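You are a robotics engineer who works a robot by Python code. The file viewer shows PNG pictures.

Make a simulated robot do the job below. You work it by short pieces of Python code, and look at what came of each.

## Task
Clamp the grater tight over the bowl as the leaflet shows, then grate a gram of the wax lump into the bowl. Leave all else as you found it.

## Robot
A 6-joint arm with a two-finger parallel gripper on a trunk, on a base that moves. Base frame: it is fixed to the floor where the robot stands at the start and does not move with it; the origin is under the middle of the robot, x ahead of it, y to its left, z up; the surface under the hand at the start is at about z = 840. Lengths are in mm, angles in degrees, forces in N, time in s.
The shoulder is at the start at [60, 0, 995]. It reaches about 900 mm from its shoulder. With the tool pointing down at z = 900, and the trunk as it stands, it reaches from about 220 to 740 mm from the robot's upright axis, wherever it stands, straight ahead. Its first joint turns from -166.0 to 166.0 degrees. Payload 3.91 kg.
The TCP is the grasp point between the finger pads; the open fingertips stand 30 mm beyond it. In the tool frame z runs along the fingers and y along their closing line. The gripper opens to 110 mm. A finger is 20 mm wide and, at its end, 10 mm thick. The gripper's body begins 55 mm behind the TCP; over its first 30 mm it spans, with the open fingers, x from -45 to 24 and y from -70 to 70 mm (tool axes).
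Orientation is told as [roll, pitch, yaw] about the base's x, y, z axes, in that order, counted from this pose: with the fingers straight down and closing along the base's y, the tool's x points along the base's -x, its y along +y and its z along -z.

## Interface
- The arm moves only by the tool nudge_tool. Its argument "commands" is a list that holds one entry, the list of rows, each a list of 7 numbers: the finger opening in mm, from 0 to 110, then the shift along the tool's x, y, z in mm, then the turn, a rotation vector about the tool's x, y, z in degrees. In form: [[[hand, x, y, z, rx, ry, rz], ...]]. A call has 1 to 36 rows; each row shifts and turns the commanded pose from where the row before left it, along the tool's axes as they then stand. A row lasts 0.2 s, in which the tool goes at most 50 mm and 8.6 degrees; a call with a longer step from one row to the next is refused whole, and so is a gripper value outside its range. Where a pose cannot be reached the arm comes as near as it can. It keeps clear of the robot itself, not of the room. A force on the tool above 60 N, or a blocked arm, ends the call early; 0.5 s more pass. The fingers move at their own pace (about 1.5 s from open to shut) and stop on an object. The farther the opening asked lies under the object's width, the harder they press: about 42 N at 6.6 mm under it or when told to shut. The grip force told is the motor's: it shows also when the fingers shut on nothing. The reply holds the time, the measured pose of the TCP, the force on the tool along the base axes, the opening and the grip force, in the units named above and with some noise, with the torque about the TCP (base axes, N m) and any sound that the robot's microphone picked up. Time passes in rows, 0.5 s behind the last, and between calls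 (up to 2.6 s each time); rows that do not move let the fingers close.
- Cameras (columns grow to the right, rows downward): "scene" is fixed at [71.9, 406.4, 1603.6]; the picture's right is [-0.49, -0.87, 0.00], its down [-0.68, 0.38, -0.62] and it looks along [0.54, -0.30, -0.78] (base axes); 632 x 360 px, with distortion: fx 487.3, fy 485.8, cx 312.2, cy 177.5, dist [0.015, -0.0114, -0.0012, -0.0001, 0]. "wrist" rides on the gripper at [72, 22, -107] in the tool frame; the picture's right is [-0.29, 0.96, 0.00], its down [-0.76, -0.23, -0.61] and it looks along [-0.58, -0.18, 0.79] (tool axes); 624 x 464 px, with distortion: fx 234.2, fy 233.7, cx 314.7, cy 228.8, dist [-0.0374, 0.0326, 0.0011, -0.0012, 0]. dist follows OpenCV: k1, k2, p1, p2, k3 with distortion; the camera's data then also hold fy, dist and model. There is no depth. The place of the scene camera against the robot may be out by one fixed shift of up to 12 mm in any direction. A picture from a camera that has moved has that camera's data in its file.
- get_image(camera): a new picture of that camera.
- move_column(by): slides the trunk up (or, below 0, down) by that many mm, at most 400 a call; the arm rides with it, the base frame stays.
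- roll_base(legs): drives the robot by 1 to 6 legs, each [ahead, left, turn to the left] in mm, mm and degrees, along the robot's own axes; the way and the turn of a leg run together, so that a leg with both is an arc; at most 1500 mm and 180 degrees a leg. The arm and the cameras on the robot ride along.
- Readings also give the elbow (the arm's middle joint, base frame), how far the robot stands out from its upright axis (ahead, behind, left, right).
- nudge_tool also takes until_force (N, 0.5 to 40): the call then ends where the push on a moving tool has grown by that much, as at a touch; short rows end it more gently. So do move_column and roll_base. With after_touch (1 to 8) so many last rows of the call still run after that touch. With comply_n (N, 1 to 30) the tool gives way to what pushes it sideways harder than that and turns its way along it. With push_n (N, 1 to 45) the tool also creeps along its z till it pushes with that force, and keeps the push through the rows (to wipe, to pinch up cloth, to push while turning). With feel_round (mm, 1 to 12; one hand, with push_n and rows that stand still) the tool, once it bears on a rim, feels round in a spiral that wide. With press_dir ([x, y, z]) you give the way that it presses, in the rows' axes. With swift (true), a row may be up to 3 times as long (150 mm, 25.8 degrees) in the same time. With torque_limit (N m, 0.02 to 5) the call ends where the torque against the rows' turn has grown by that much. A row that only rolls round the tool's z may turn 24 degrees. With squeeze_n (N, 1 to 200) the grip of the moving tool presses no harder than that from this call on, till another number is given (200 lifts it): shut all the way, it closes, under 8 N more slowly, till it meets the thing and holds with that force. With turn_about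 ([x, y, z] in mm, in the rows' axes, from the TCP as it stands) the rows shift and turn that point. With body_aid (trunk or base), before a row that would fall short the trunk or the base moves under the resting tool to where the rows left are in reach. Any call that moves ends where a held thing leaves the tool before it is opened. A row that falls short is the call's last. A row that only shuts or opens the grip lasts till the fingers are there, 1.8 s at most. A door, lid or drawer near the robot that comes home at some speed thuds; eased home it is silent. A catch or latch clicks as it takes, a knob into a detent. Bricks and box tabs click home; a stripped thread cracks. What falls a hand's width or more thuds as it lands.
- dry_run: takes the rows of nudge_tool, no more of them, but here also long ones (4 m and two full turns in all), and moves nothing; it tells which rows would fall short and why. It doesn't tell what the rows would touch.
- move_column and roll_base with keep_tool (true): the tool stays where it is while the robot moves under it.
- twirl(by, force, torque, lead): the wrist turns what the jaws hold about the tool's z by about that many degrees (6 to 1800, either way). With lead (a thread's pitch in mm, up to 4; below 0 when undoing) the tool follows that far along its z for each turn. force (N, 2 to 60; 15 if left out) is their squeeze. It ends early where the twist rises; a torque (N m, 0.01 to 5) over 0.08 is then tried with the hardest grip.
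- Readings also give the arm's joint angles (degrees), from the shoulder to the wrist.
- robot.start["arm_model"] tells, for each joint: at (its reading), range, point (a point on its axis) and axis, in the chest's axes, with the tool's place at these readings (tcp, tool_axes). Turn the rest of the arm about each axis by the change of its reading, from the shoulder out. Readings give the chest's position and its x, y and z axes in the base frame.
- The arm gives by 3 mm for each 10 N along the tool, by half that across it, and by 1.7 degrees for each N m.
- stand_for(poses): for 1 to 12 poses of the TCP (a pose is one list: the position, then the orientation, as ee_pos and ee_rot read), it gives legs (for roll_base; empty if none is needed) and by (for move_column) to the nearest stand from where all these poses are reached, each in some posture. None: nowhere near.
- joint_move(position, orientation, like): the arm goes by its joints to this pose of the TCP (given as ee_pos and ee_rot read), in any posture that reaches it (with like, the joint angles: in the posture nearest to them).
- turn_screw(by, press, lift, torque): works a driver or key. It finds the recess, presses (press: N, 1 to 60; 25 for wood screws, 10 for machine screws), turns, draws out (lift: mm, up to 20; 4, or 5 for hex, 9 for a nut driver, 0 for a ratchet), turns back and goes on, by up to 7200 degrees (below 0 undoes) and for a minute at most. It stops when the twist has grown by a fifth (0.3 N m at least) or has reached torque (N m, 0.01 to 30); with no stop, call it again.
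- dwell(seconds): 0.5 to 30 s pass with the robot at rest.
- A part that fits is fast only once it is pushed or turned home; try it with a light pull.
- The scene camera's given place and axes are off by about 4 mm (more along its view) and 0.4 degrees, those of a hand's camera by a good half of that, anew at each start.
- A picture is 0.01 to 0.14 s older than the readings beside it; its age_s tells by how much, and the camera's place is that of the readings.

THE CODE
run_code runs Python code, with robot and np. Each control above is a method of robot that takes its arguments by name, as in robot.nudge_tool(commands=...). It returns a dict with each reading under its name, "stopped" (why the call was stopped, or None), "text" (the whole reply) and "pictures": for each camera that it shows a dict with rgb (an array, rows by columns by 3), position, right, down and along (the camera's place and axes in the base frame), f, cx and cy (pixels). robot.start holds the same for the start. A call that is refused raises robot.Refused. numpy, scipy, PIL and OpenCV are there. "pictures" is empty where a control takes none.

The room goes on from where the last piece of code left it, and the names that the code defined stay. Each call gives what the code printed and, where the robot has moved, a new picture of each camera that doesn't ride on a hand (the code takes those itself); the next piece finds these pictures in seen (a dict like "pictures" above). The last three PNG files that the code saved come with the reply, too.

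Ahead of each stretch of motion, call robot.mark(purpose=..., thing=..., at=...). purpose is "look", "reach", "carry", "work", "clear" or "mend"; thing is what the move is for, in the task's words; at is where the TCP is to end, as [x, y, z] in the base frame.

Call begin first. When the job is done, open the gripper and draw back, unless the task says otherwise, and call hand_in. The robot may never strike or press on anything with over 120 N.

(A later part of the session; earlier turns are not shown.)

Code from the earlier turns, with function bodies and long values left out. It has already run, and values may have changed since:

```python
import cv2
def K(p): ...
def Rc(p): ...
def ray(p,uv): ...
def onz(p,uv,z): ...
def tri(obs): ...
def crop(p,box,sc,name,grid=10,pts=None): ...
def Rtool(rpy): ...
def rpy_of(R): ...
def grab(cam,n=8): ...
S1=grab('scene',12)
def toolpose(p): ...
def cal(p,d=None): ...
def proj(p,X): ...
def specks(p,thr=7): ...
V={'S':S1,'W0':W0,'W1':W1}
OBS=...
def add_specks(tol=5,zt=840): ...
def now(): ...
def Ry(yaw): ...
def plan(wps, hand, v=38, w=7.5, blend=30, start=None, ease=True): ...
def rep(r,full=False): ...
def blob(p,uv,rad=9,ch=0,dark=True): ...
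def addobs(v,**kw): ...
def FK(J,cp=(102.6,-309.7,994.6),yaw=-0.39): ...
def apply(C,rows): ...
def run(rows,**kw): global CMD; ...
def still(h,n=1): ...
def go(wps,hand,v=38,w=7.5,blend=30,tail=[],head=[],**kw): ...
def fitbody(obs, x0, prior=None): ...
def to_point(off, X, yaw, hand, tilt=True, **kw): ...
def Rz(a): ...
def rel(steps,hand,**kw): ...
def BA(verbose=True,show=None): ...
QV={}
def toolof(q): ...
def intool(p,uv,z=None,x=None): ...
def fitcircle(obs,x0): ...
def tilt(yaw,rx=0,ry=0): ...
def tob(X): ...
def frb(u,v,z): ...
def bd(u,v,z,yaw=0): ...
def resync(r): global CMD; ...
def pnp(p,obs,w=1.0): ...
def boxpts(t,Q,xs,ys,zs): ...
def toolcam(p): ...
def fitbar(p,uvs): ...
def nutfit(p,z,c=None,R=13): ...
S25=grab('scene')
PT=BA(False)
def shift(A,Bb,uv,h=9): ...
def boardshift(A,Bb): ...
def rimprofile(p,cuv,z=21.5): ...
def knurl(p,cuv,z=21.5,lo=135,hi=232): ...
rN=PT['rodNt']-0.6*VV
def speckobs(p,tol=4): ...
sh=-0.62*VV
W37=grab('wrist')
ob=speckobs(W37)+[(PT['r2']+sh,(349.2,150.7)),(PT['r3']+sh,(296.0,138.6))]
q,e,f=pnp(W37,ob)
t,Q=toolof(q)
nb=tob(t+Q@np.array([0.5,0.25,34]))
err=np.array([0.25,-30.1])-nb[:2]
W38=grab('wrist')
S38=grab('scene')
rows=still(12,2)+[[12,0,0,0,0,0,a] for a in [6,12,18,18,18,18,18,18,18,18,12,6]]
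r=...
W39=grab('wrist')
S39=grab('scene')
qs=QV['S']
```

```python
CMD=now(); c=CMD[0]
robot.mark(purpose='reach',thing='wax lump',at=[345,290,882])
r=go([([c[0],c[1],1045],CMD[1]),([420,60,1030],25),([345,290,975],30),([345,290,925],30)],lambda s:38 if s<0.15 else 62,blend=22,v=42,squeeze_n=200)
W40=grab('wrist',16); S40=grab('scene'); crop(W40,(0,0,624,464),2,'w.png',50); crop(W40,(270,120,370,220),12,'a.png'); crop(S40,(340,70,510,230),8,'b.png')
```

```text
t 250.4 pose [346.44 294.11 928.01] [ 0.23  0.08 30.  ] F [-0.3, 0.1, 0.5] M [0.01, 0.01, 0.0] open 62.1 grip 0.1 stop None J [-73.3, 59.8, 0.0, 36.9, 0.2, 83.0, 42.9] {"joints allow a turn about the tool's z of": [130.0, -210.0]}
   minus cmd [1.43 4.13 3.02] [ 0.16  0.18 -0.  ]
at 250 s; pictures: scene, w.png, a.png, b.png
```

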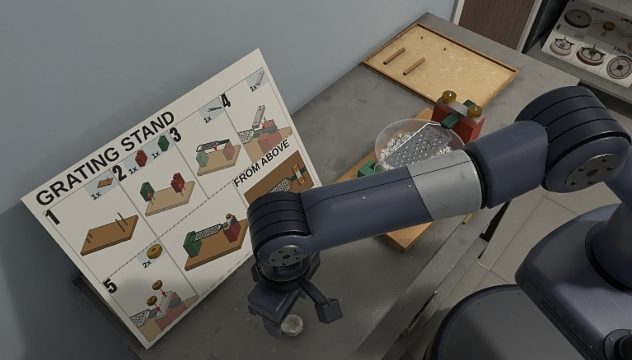

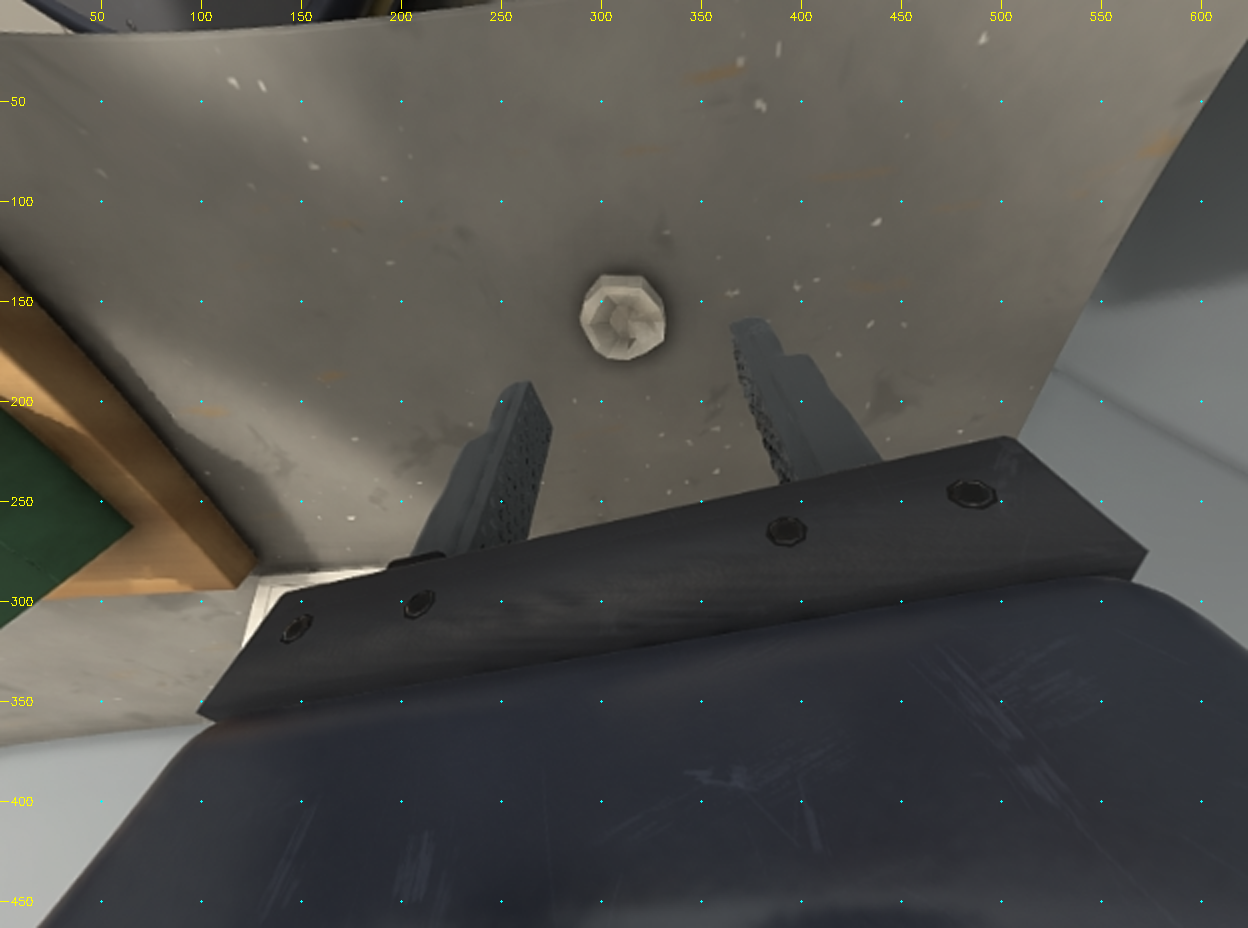

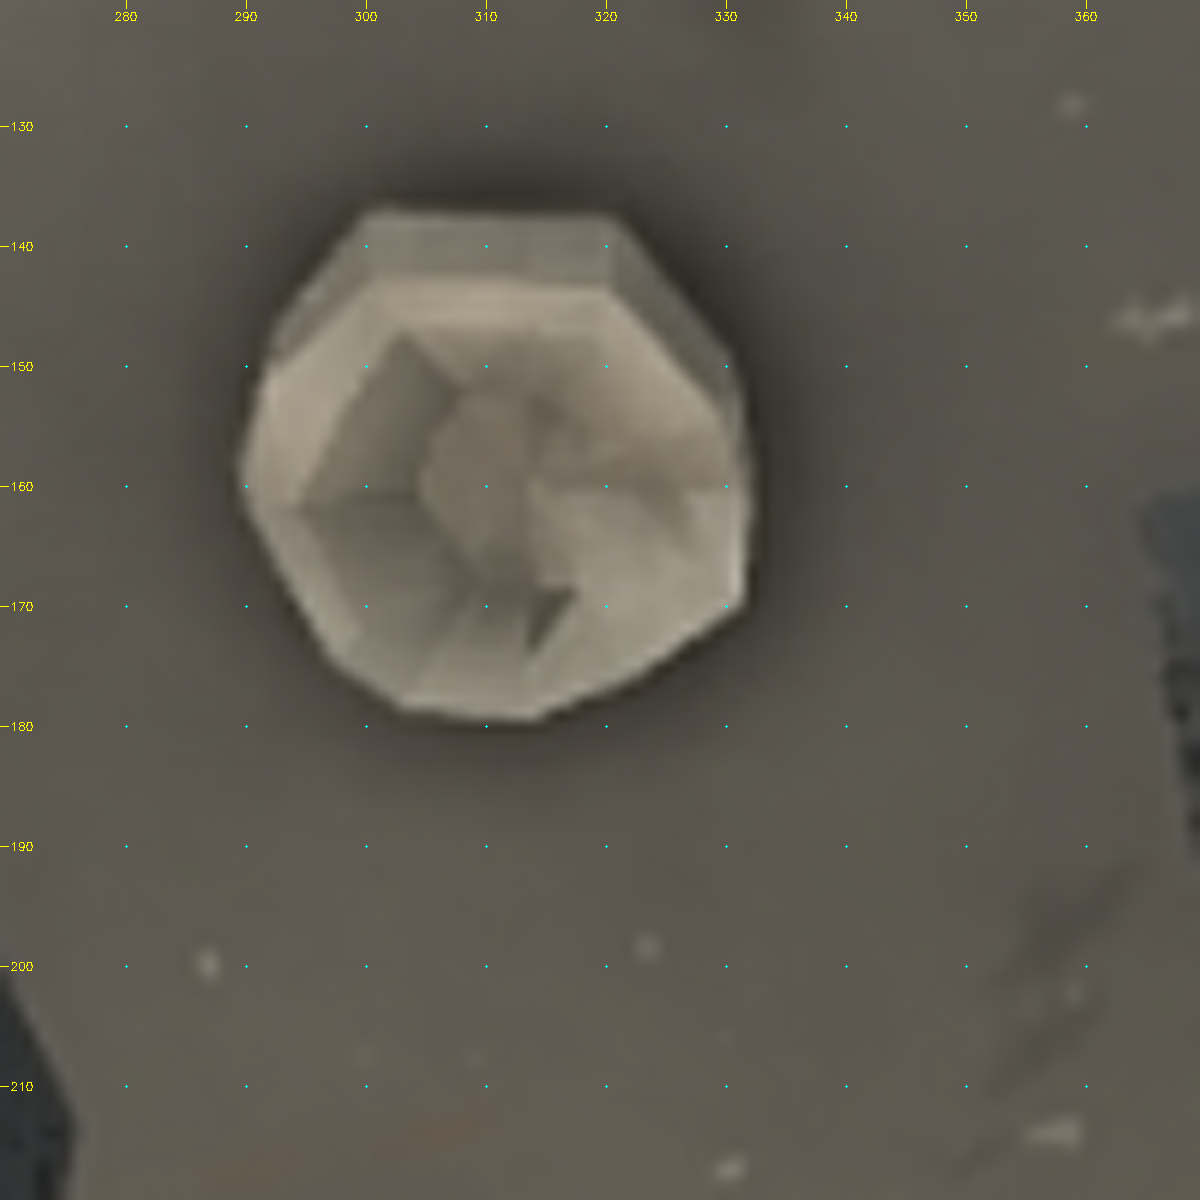

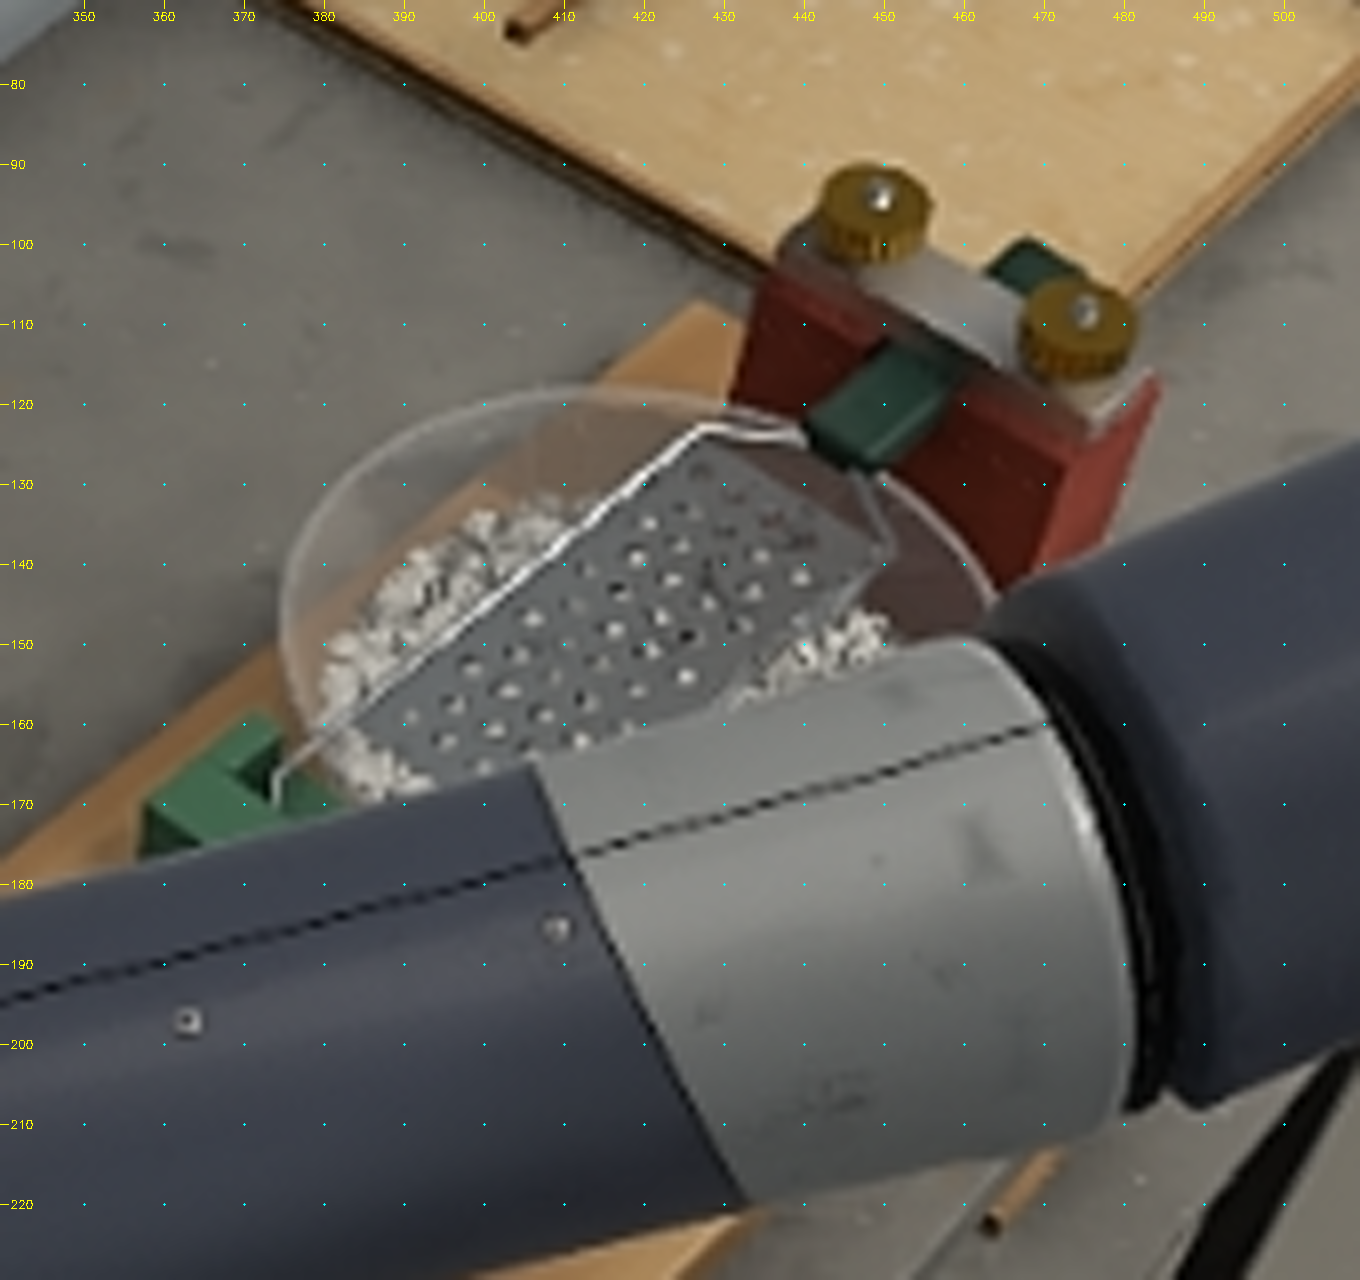

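```python
V['W40']=W40; print(add_specks()); PT=BA(False); q=QV['W40']; t,Q=toolof(q); print(t,rpy_of(Q),sum('W40' in o for o in OBS.values()))
zt=np.mean([PT[k][2] for k in PT if k.startswith('sp')]); print(zt)
bot=np.array([onz(q,uv,zt) for uv in [(292.3,146.5),(300.3,136.7),(320.8,137.3),(330.8,149)]]); print(bot)
for b,uv in zip(bot,[(291.7,150.5),(300.7,143),(320,143.5),(330.3,155)]):
    zs=np.arange(845,875,.25); d=[np.linalg.norm(onz(q,uv,z)[:2]-b[:2]) for z in zs]; print(zs[np.argmin(d)],min(d))
top=[(291.7,150.5),(300.7,143),(320,143.5),(330.3,155),(332.2,160),(331.5,170),(322.5,176),(314,179.6),(303,178.6),(296.7,174.3),(289.3,160)]
T=np.array([onz(q,uv,858) for uv in top]); print(T,T.mean(0),cv2.contourArea(T[:,:2].astype(np.float32)))
for a in range(-40,100,5):
    d=T[:,:2]@[-np.sin(np.radians(a)),np.cos(np.radians(a))]; print(a,round(np.ptp(d),1),end='; ')
for a,b in [((294.3,332),(320,143.5)),((301,326),(300.7,143))]: print(tri([(qs,a),(q,b)]))
for a,b in [((294.3,332),(300.7,143)),((283.5,330.7),(320,143.5)),((280.5,327),(331.5,170))]: print(tri([(qs,a),(q,b)]))
crop(W40,(270,120,370,220),12,'a.png',pts=proj(q,[onz(qs,uv,858) for uv in [(294.3,332),(301,326),(283.5,330.7),(280.5,327),(302.5,322),(292,313.7)]]))
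```

```text
67
[346.79 294.11 928.12] [ 0.24  0.03 29.96] 17
841.9826110460474
[[342.49 273.14 841.98]
 [333.35 278.02 841.98]
 [330.13 294.05 841.98]
 [337.41 304.31 841.98]]
851.5 0.2417907183266598
857.5 1.0345591026407643
857.5 0.9734588918969168
855.5 1.1849162720922093
[[340.21 273.49 858.  ]
 [333.17 279.05 858.  ]
 [330.31 293.09 858.  ]
 [337.02 302.84 858.  ]
 [340.52 305.31 858.  ]
 [348.59 306.97 858.  ]
 [355.21 301.25 858.  ]
 [359.84 295.26 858.  ]
 [360.98 286.33 858.  ]
 [358.42 280.66 858.  ]
 [347.97 272.93 858.  ]] [346.57 290.65 858.  ] 758.2408097861335
-40 31.3; -35 32.2; -30 33.2; -25 33.9; -20 34.3; -15 34.5; -10 34.4; -5 34.1; 0 34.0; 5 33.9; 10 33.4; 15 33.2; 20 33.0; 25 32.5; 30 31.8; 35 30.8; 40 30.7; 45 30.8; 50 30.6; 55 30.2; 60 30.6; 65 30.7; 70 31.1; 75 31.4; 80 31.4; 85 31.1; 90 30.7; 95 30.0; (array([330.  , 292.97, 859.77]), [array([0.1, 0.1]), array([-0. ,  0.3])])
(array([333.12, 279.13, 859.59]), [array([0.2, 0.2]), array([0. , 0.6])])
(array([358.  , 280.29, 780.18]), [array([0.2, 0.2]), array([0. , 0.5])])
(array([349.21, 299.07, 817.18]), [array([2.8, 3.1]), array([0.5, 7.7])])
(array([349.7 , 307.43, 855.35]), [array([0., 0.]), array([-0. ,  0.1])])
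at 250 s; pictures: a.png
```

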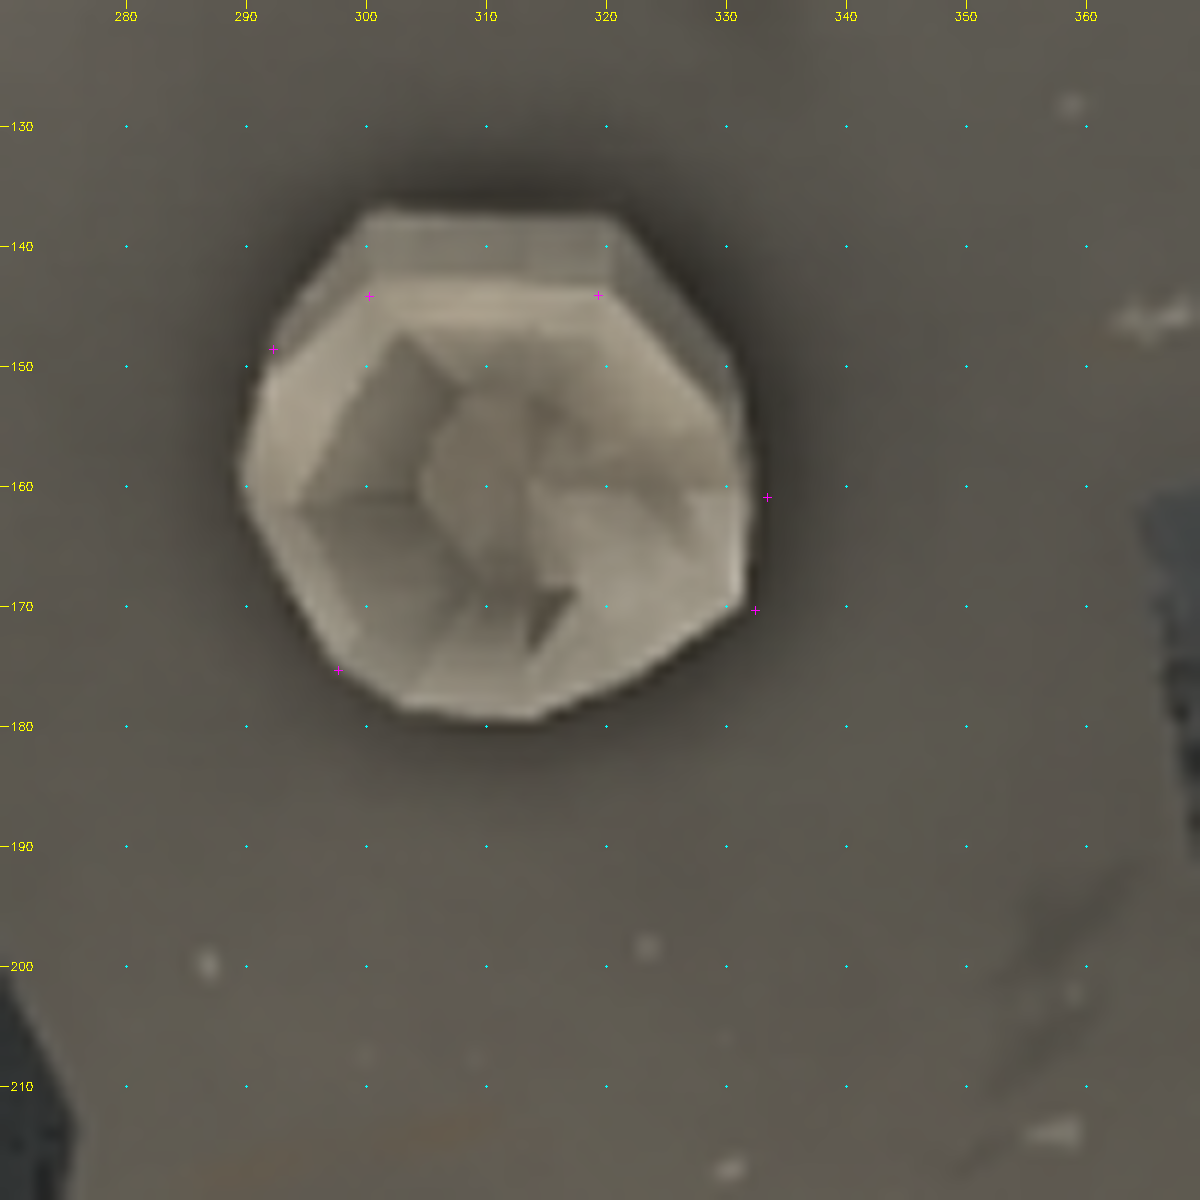

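```python
CMD=(t.copy(),Q.copy())
WAX=np.array([346.0,290.4,878.0])
r=go([(WAX+[0,0,22],36),(WAX,36)],48,v=14,blend=6)
W41=grab('wrist',16); crop(W41,(260,140,380,240),12,'a.png')
V['W41']=W41; print(add_specks()); PT=BA(False); q=QV['W41']; t,Q=toolof(q); print(t,rpy_of(Q),sum('W41' in o for o in OBS.values()),np.mean([PT[k][2] for k in PT if k.startswith('sp')]),toolof(QV['W40'])[0])
```

```text
t 252.0 pose [345.5  287.96 877.54] [-0.4  -0.07 35.86] F [-0.3, 1.0, 0.0] M [-0.03, 0.01, -0.02] open 48.5 grip 0.1 stop None J [-73.3, 61.9, 0.0, 42.0, -0.2, 76.3, 37.2] {"joints allow a turn about the tool's z of": [130.0, -210.0]}
   minus cmd [-0.5  -2.44 -0.46] [-0.29 -0.29 -0.14]
87
[346.15 288.69 877.46] [-0.29 -0.06 35.83] 29 841.6395187339435 [346.39 294.24 928.2 ]
at 252 s; pictures: scene, a.png
```

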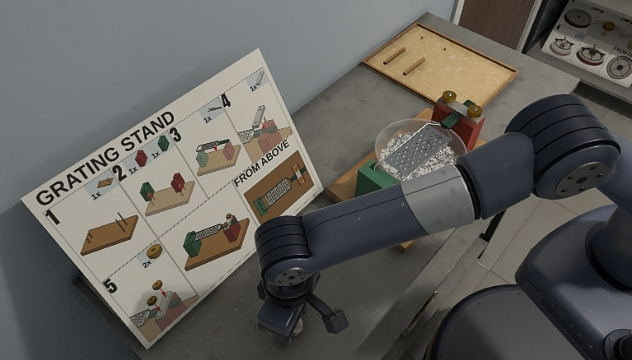

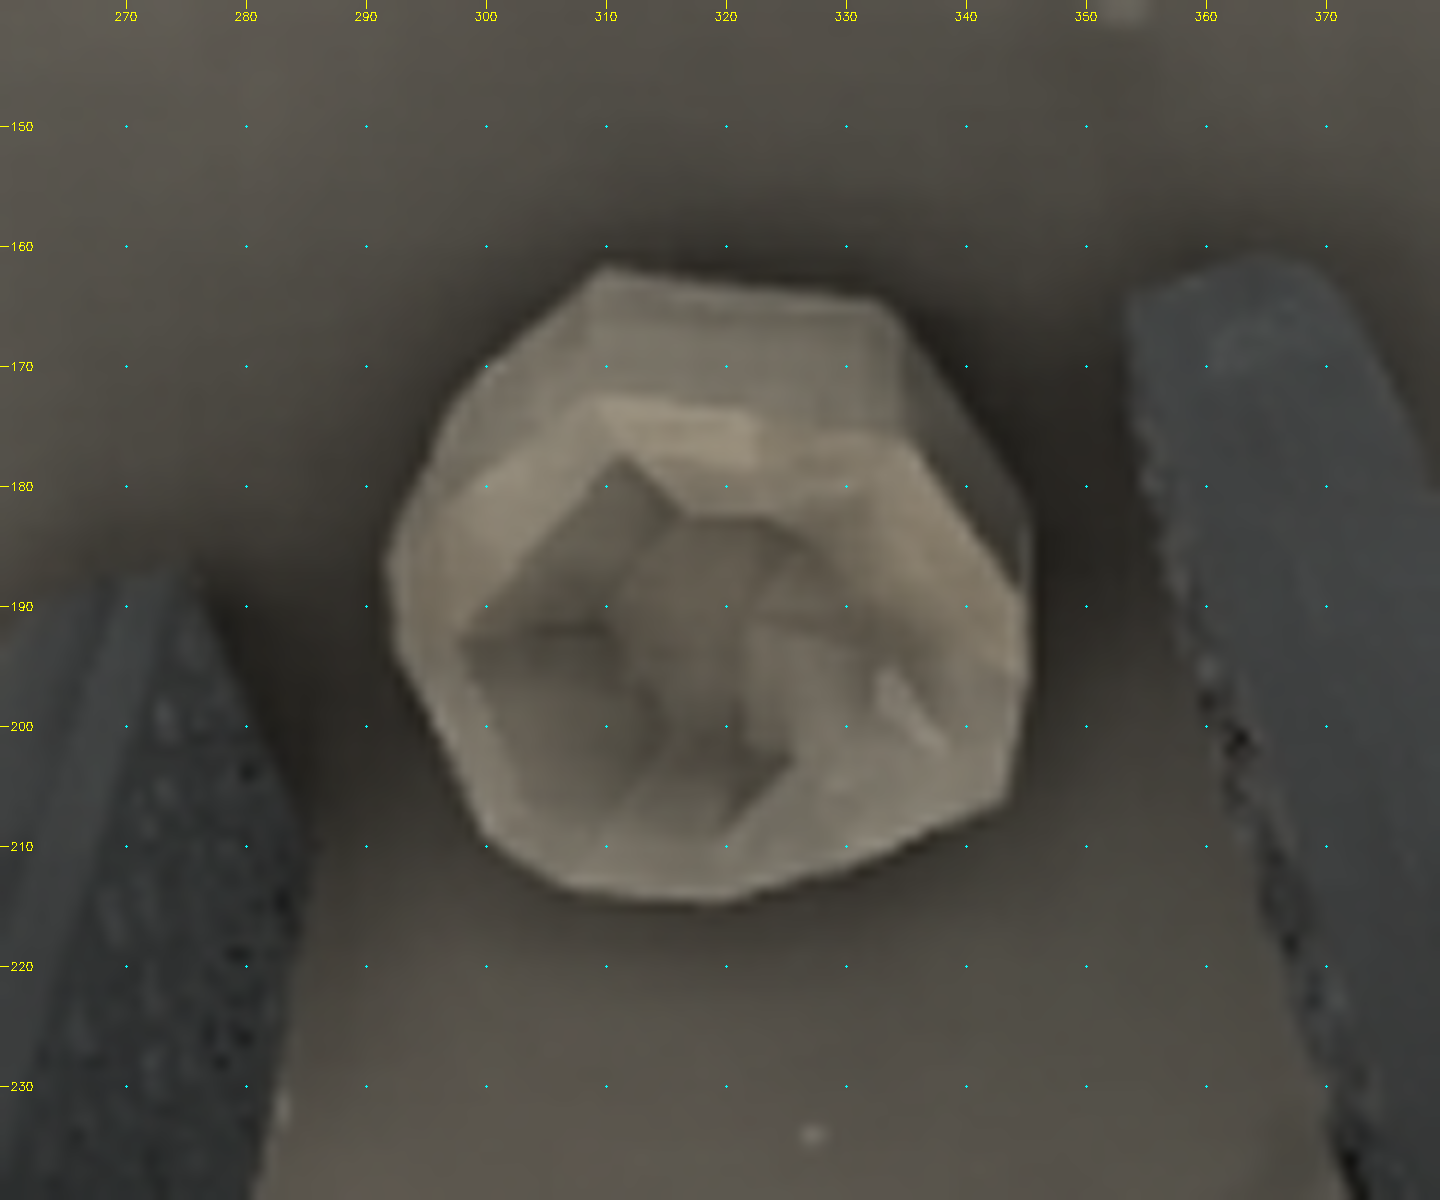

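```python
q0=QV['W40']; q1=QV['W41']
for a,b in [((300.3,136.7),(309.7,161.5)),((320.8,137.3),(333.3,164.5)),((300.7,143),(309,172.7)),((320,143.5),(334.7,176)),((303,147),(311.5,177.3)),((294,162),(297.7,193)),((331.5,170),(343.5,206.3)),((314,179.6),(320.3,214.7)),((303,178.6),(307,213.5)),((296.7,174.3),(299.7,209.3)),((330.3,155),(344.3,189.5)),((330.8,149),(345.3,181.5))]:
    X,e=tri([(q0,a),(q1,b)]); print(X,Q.T@(X-t),e)
```

```text
[331.46 278.44 846.3 ] [17.94  0.44 31.13] [array([ 0.4, -0.3]), array([-0.5,  0.3])]
[330.53 294.33 839.67] [ 9.4  13.91 37.71] [array([-0.2,  0.1]), array([ 0.2, -0.2])]
[332.4  279.12 859.55] [16.77  0.37 17.89] [array([-0.1,  0.1]), array([ 0.2, -0.1])]
[328.88 292.95 861.48] [11.53 13.65 15.9 ] [array([ 0., -0.]), array([-0.1,  0. ])]
[335.32 281.45 858.12] [13.04  0.57 19.32] [array([-0.,  0.]), array([ 0., -0.])]
[349.45 277.02 855.18] [  4.17 -11.28  22.33] [array([ 0.1, -0. ]), array([-0.1,  0. ])]
[349.65 307.84 854.23] [-14.02  13.59  23.17] [array([ 0.1, -0. ]), array([-0.1,  0. ])]
[361.71 296.14 852.82] [-16.95  -2.95  24.67] [array([ 0.2, -0.1]), array([-0.3,  0.1])]
[360.95 286.71 857.02] [-10.81 -10.17  20.5 ] [array([ 0.2, -0.1]), array([-0.2,  0.1])]
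[356.3  280.79 861.75] [ -3.59 -12.27  15.78] [array([ 0., -0.]), array([-0.1,  0. ])]
[337.7  303.36 855.13] [-1.71 16.95 22.25] [array([-0.1,  0.1]), array([ 0.2, -0.1])]
[334.56 303.19 850.33] [ 0.93 18.68 27.03] [array([-0.1,  0.1]), array([ 0.2, -0.1])]
at 252 s; pictures: none, as the robot has not moved
```

```python
r=run([[44,0,2.0,0.3,0,0,0]]+still(10))
PICK=(CMD[0].copy(),CMD[1].copy()); PICKm=now()
W42=grab('wrist',16); crop(W42,(260,140,380,240),12,'a.png')
assert 26<r['opening']<35
g=frb(-128,-0.8,992)
robot.mark(purpose='carry',thing='wax lump to the grater',at=[float(g[0]),float(g[1]),980])
c=CMD[0]
r=go([([c[0],c[1],960],36),([420,100,1022],25),(g+[0,0,28],15.4),(g,15.4)],10,blend=22)
W43=grab('wrist',16); S43=grab('scene'); crop(W43,(0,0,624,464),2,'w.png',50); crop(W43,(260,140,380,240),12,'b.png')
```

```text
t 252.7 pose [345.79 291.05 876.28] [-0.36  0.05 35.81] F [0.0, 0.5, 0.6] M [0.01, 0.03, 0.0] open 31.2 grip 42.0 stop None J [-73.5, 62.2, 0.0, 41.4, -0.2, 76.6, 37.4] {"joints allow a turn about the tool's z of": [130.0, -210.0]}
   minus cmd [ 0.97 -0.97 -1.42] [-0.32 -0.17 -0.19]
t 256.2 pose [494.34 -57.16 992.01] [-0.13 -0.21 15.03] F [-0.6, 0.0, 0.6] M [0.01, -0.02, 0.02] open 31.2 grip 42.2 stop None J [-37.9, 22.5, 0.0, 88.0, -0.1, 69.4, 22.5] {"joints allow a turn about the tool's z of": [150.0, -190.0]}
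   minus cmd [ 0.47 -1.39  0.01] [-0.07 -0.24 -0.37]
at 256 s; pictures: scene, a.png, w.png, b.png
```

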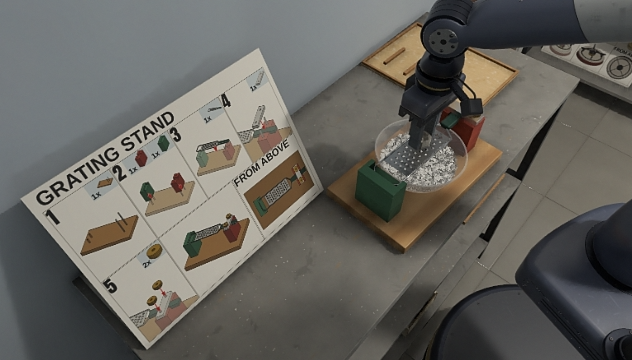

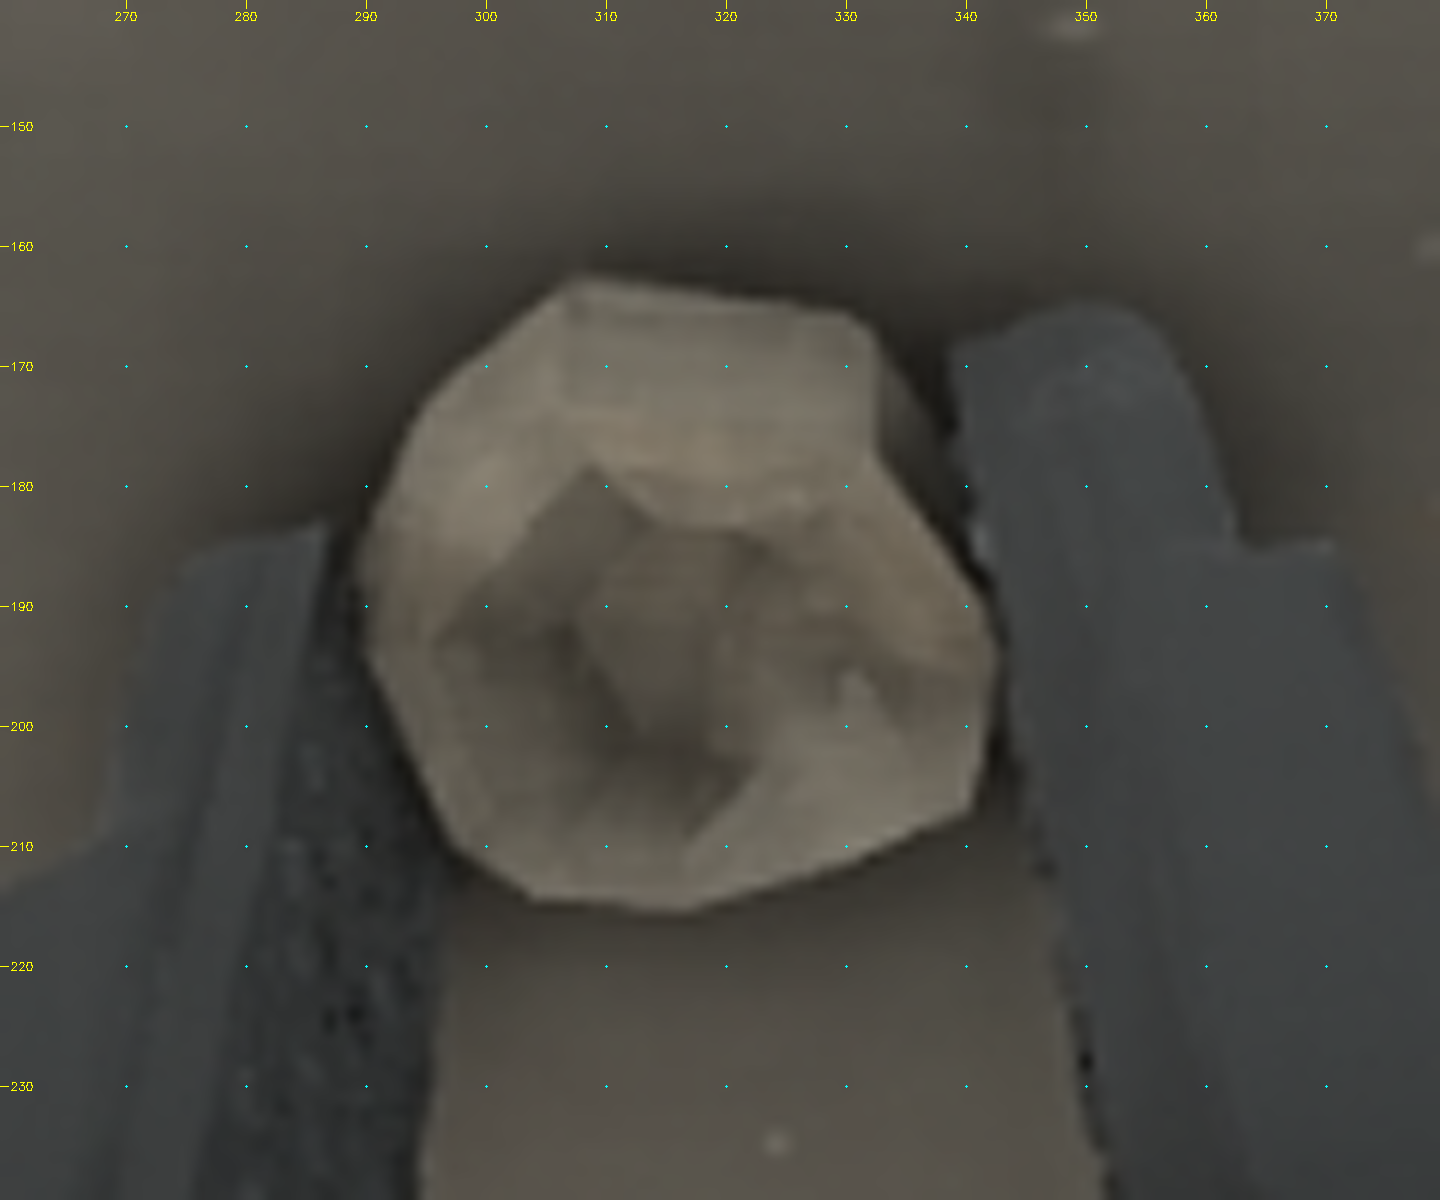

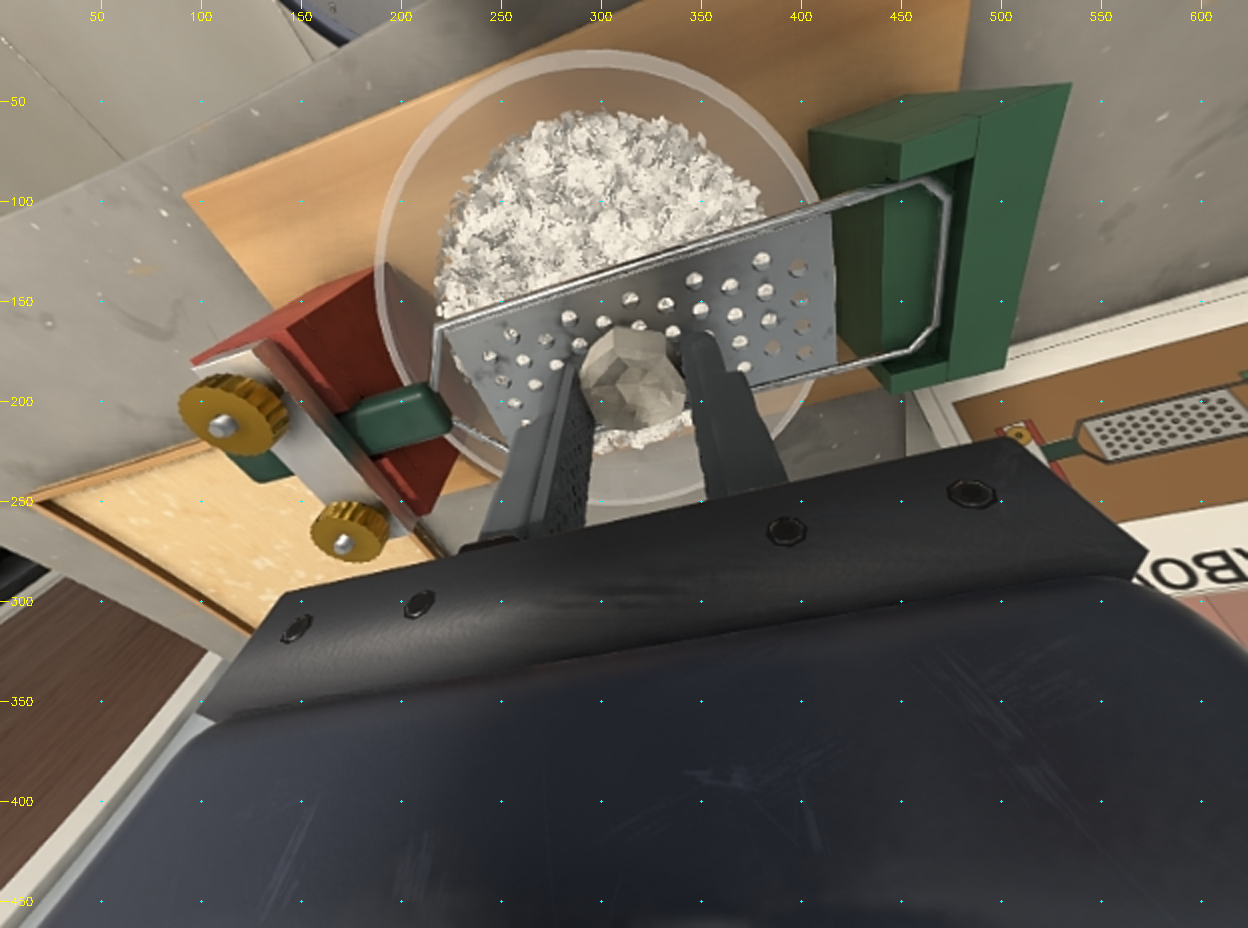

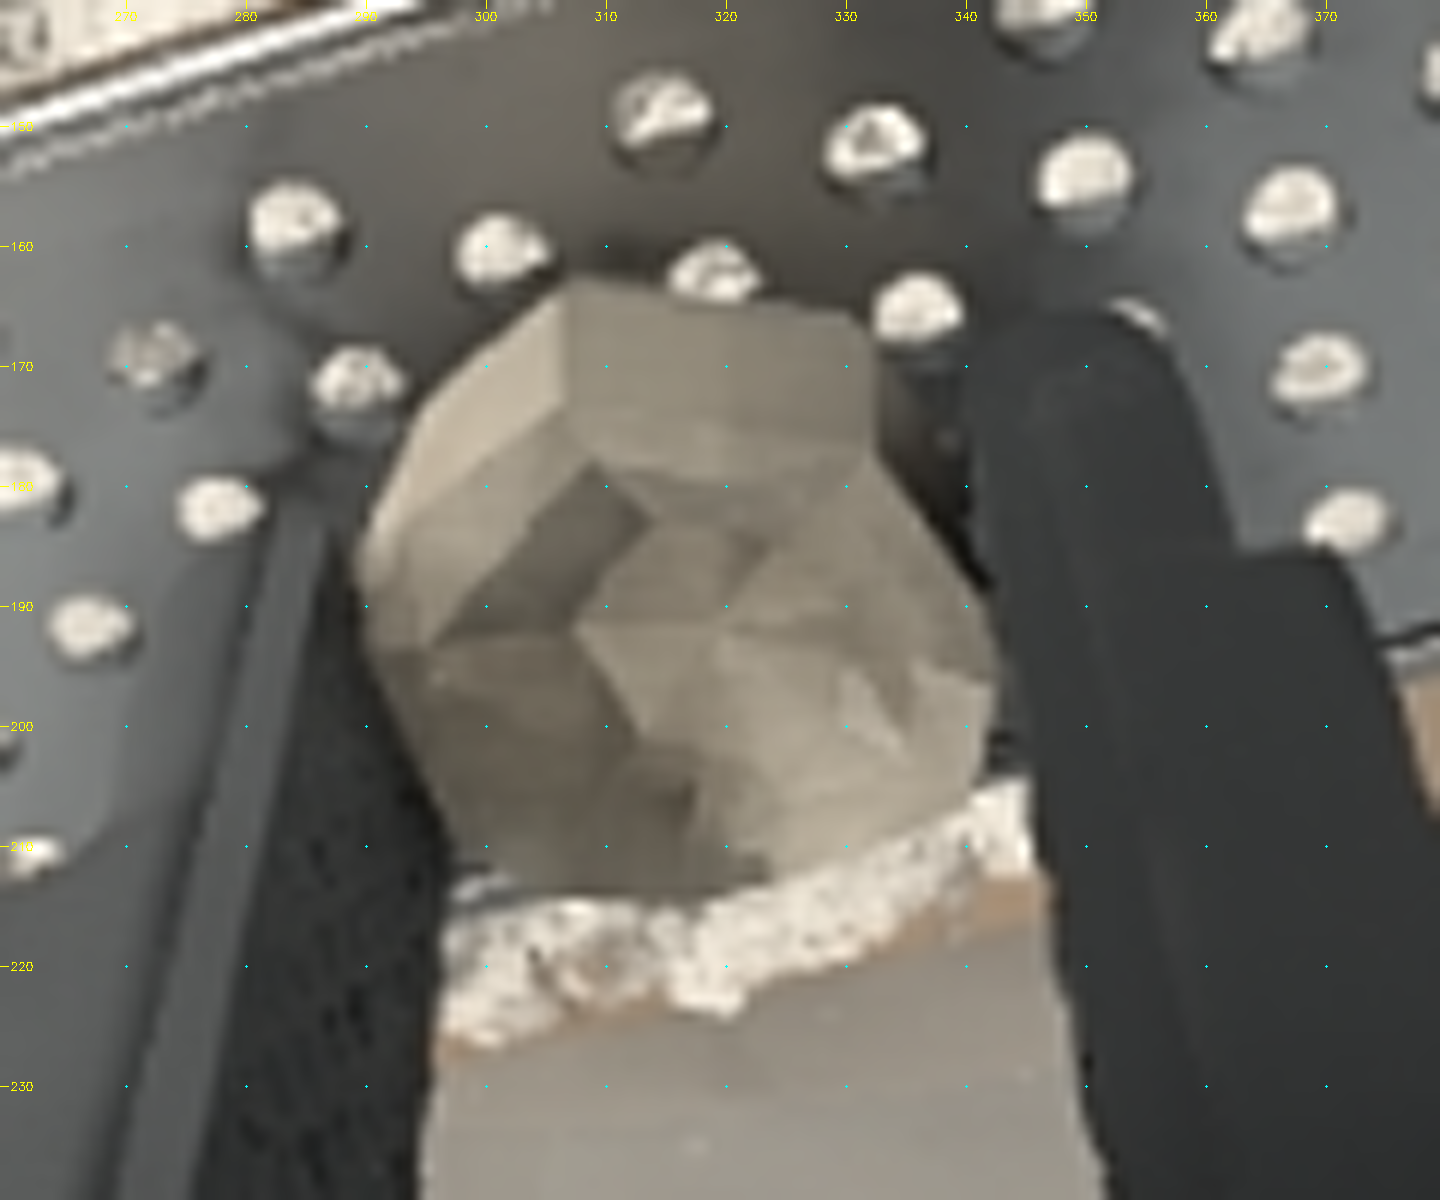

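```python
robot.mark(purpose='work',thing='wax lump, grate it into the bowl',at=[float(g[0]),float(g[1]),979])
r=rel([(0,0,-16)],10,v=3,until_force=4); resync(r)
r=run(still(10,5),push_n=8)
G0=grab('wrist',24); SG0=grab('scene',16); crop(G0,(0,0,624,464),2,'w.png',50); crop(G0,(230,110,420,240),8,'a.png'); crop(SG0,(360,100,480,210),10,'b.png')
```

```text
t 258.0 pose [493.07 -57.58 980.14] [-0.24 -0.19 15.26] F [0.8, 0.6, -0.6] M [0.03, -0.02, 0.02] open 31.2 grip 42.4 stop stopped in row 7: the force on the tool changed by as much as was asked; the commanded pose now lies on the row's line, as far along as the tool got J [-37.9, 23.3, 0.0, 89.0, -0.2, 67.7, 22.3] {"joints allow a turn about the tool's z of": [150.0, -190.0], 'stopped in row 7': "the force on the tool changed by as much as was asked; the commanded pose now lies on the row's line, as far along as the tool got"}
   minus cmd [-0.79 -1.81  4.14] [-0.19 -0.25 -0.14]
t 259.1 pose [494.37 -57.48 978.5 ] [-0.17 -0.27 15.27] F [-0.2, -1.1, 8.2] M [-0.03, 0.02, -0.07] open 31.2 grip 41.8 stop None J [-37.9, 23.3, 0.0, 89.0, -0.2, 67.5, 22.4] {'mean force': [0.11, -0.46, 7.58], "joints allow a turn about the tool's z of": [150.0, -190.0]}
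   minus cmd [ 0.5  -1.71 -1.92] [-0.09 -0.3  -0.13]
at 259 s; pictures: scene, w.png, a.png, b.png
```

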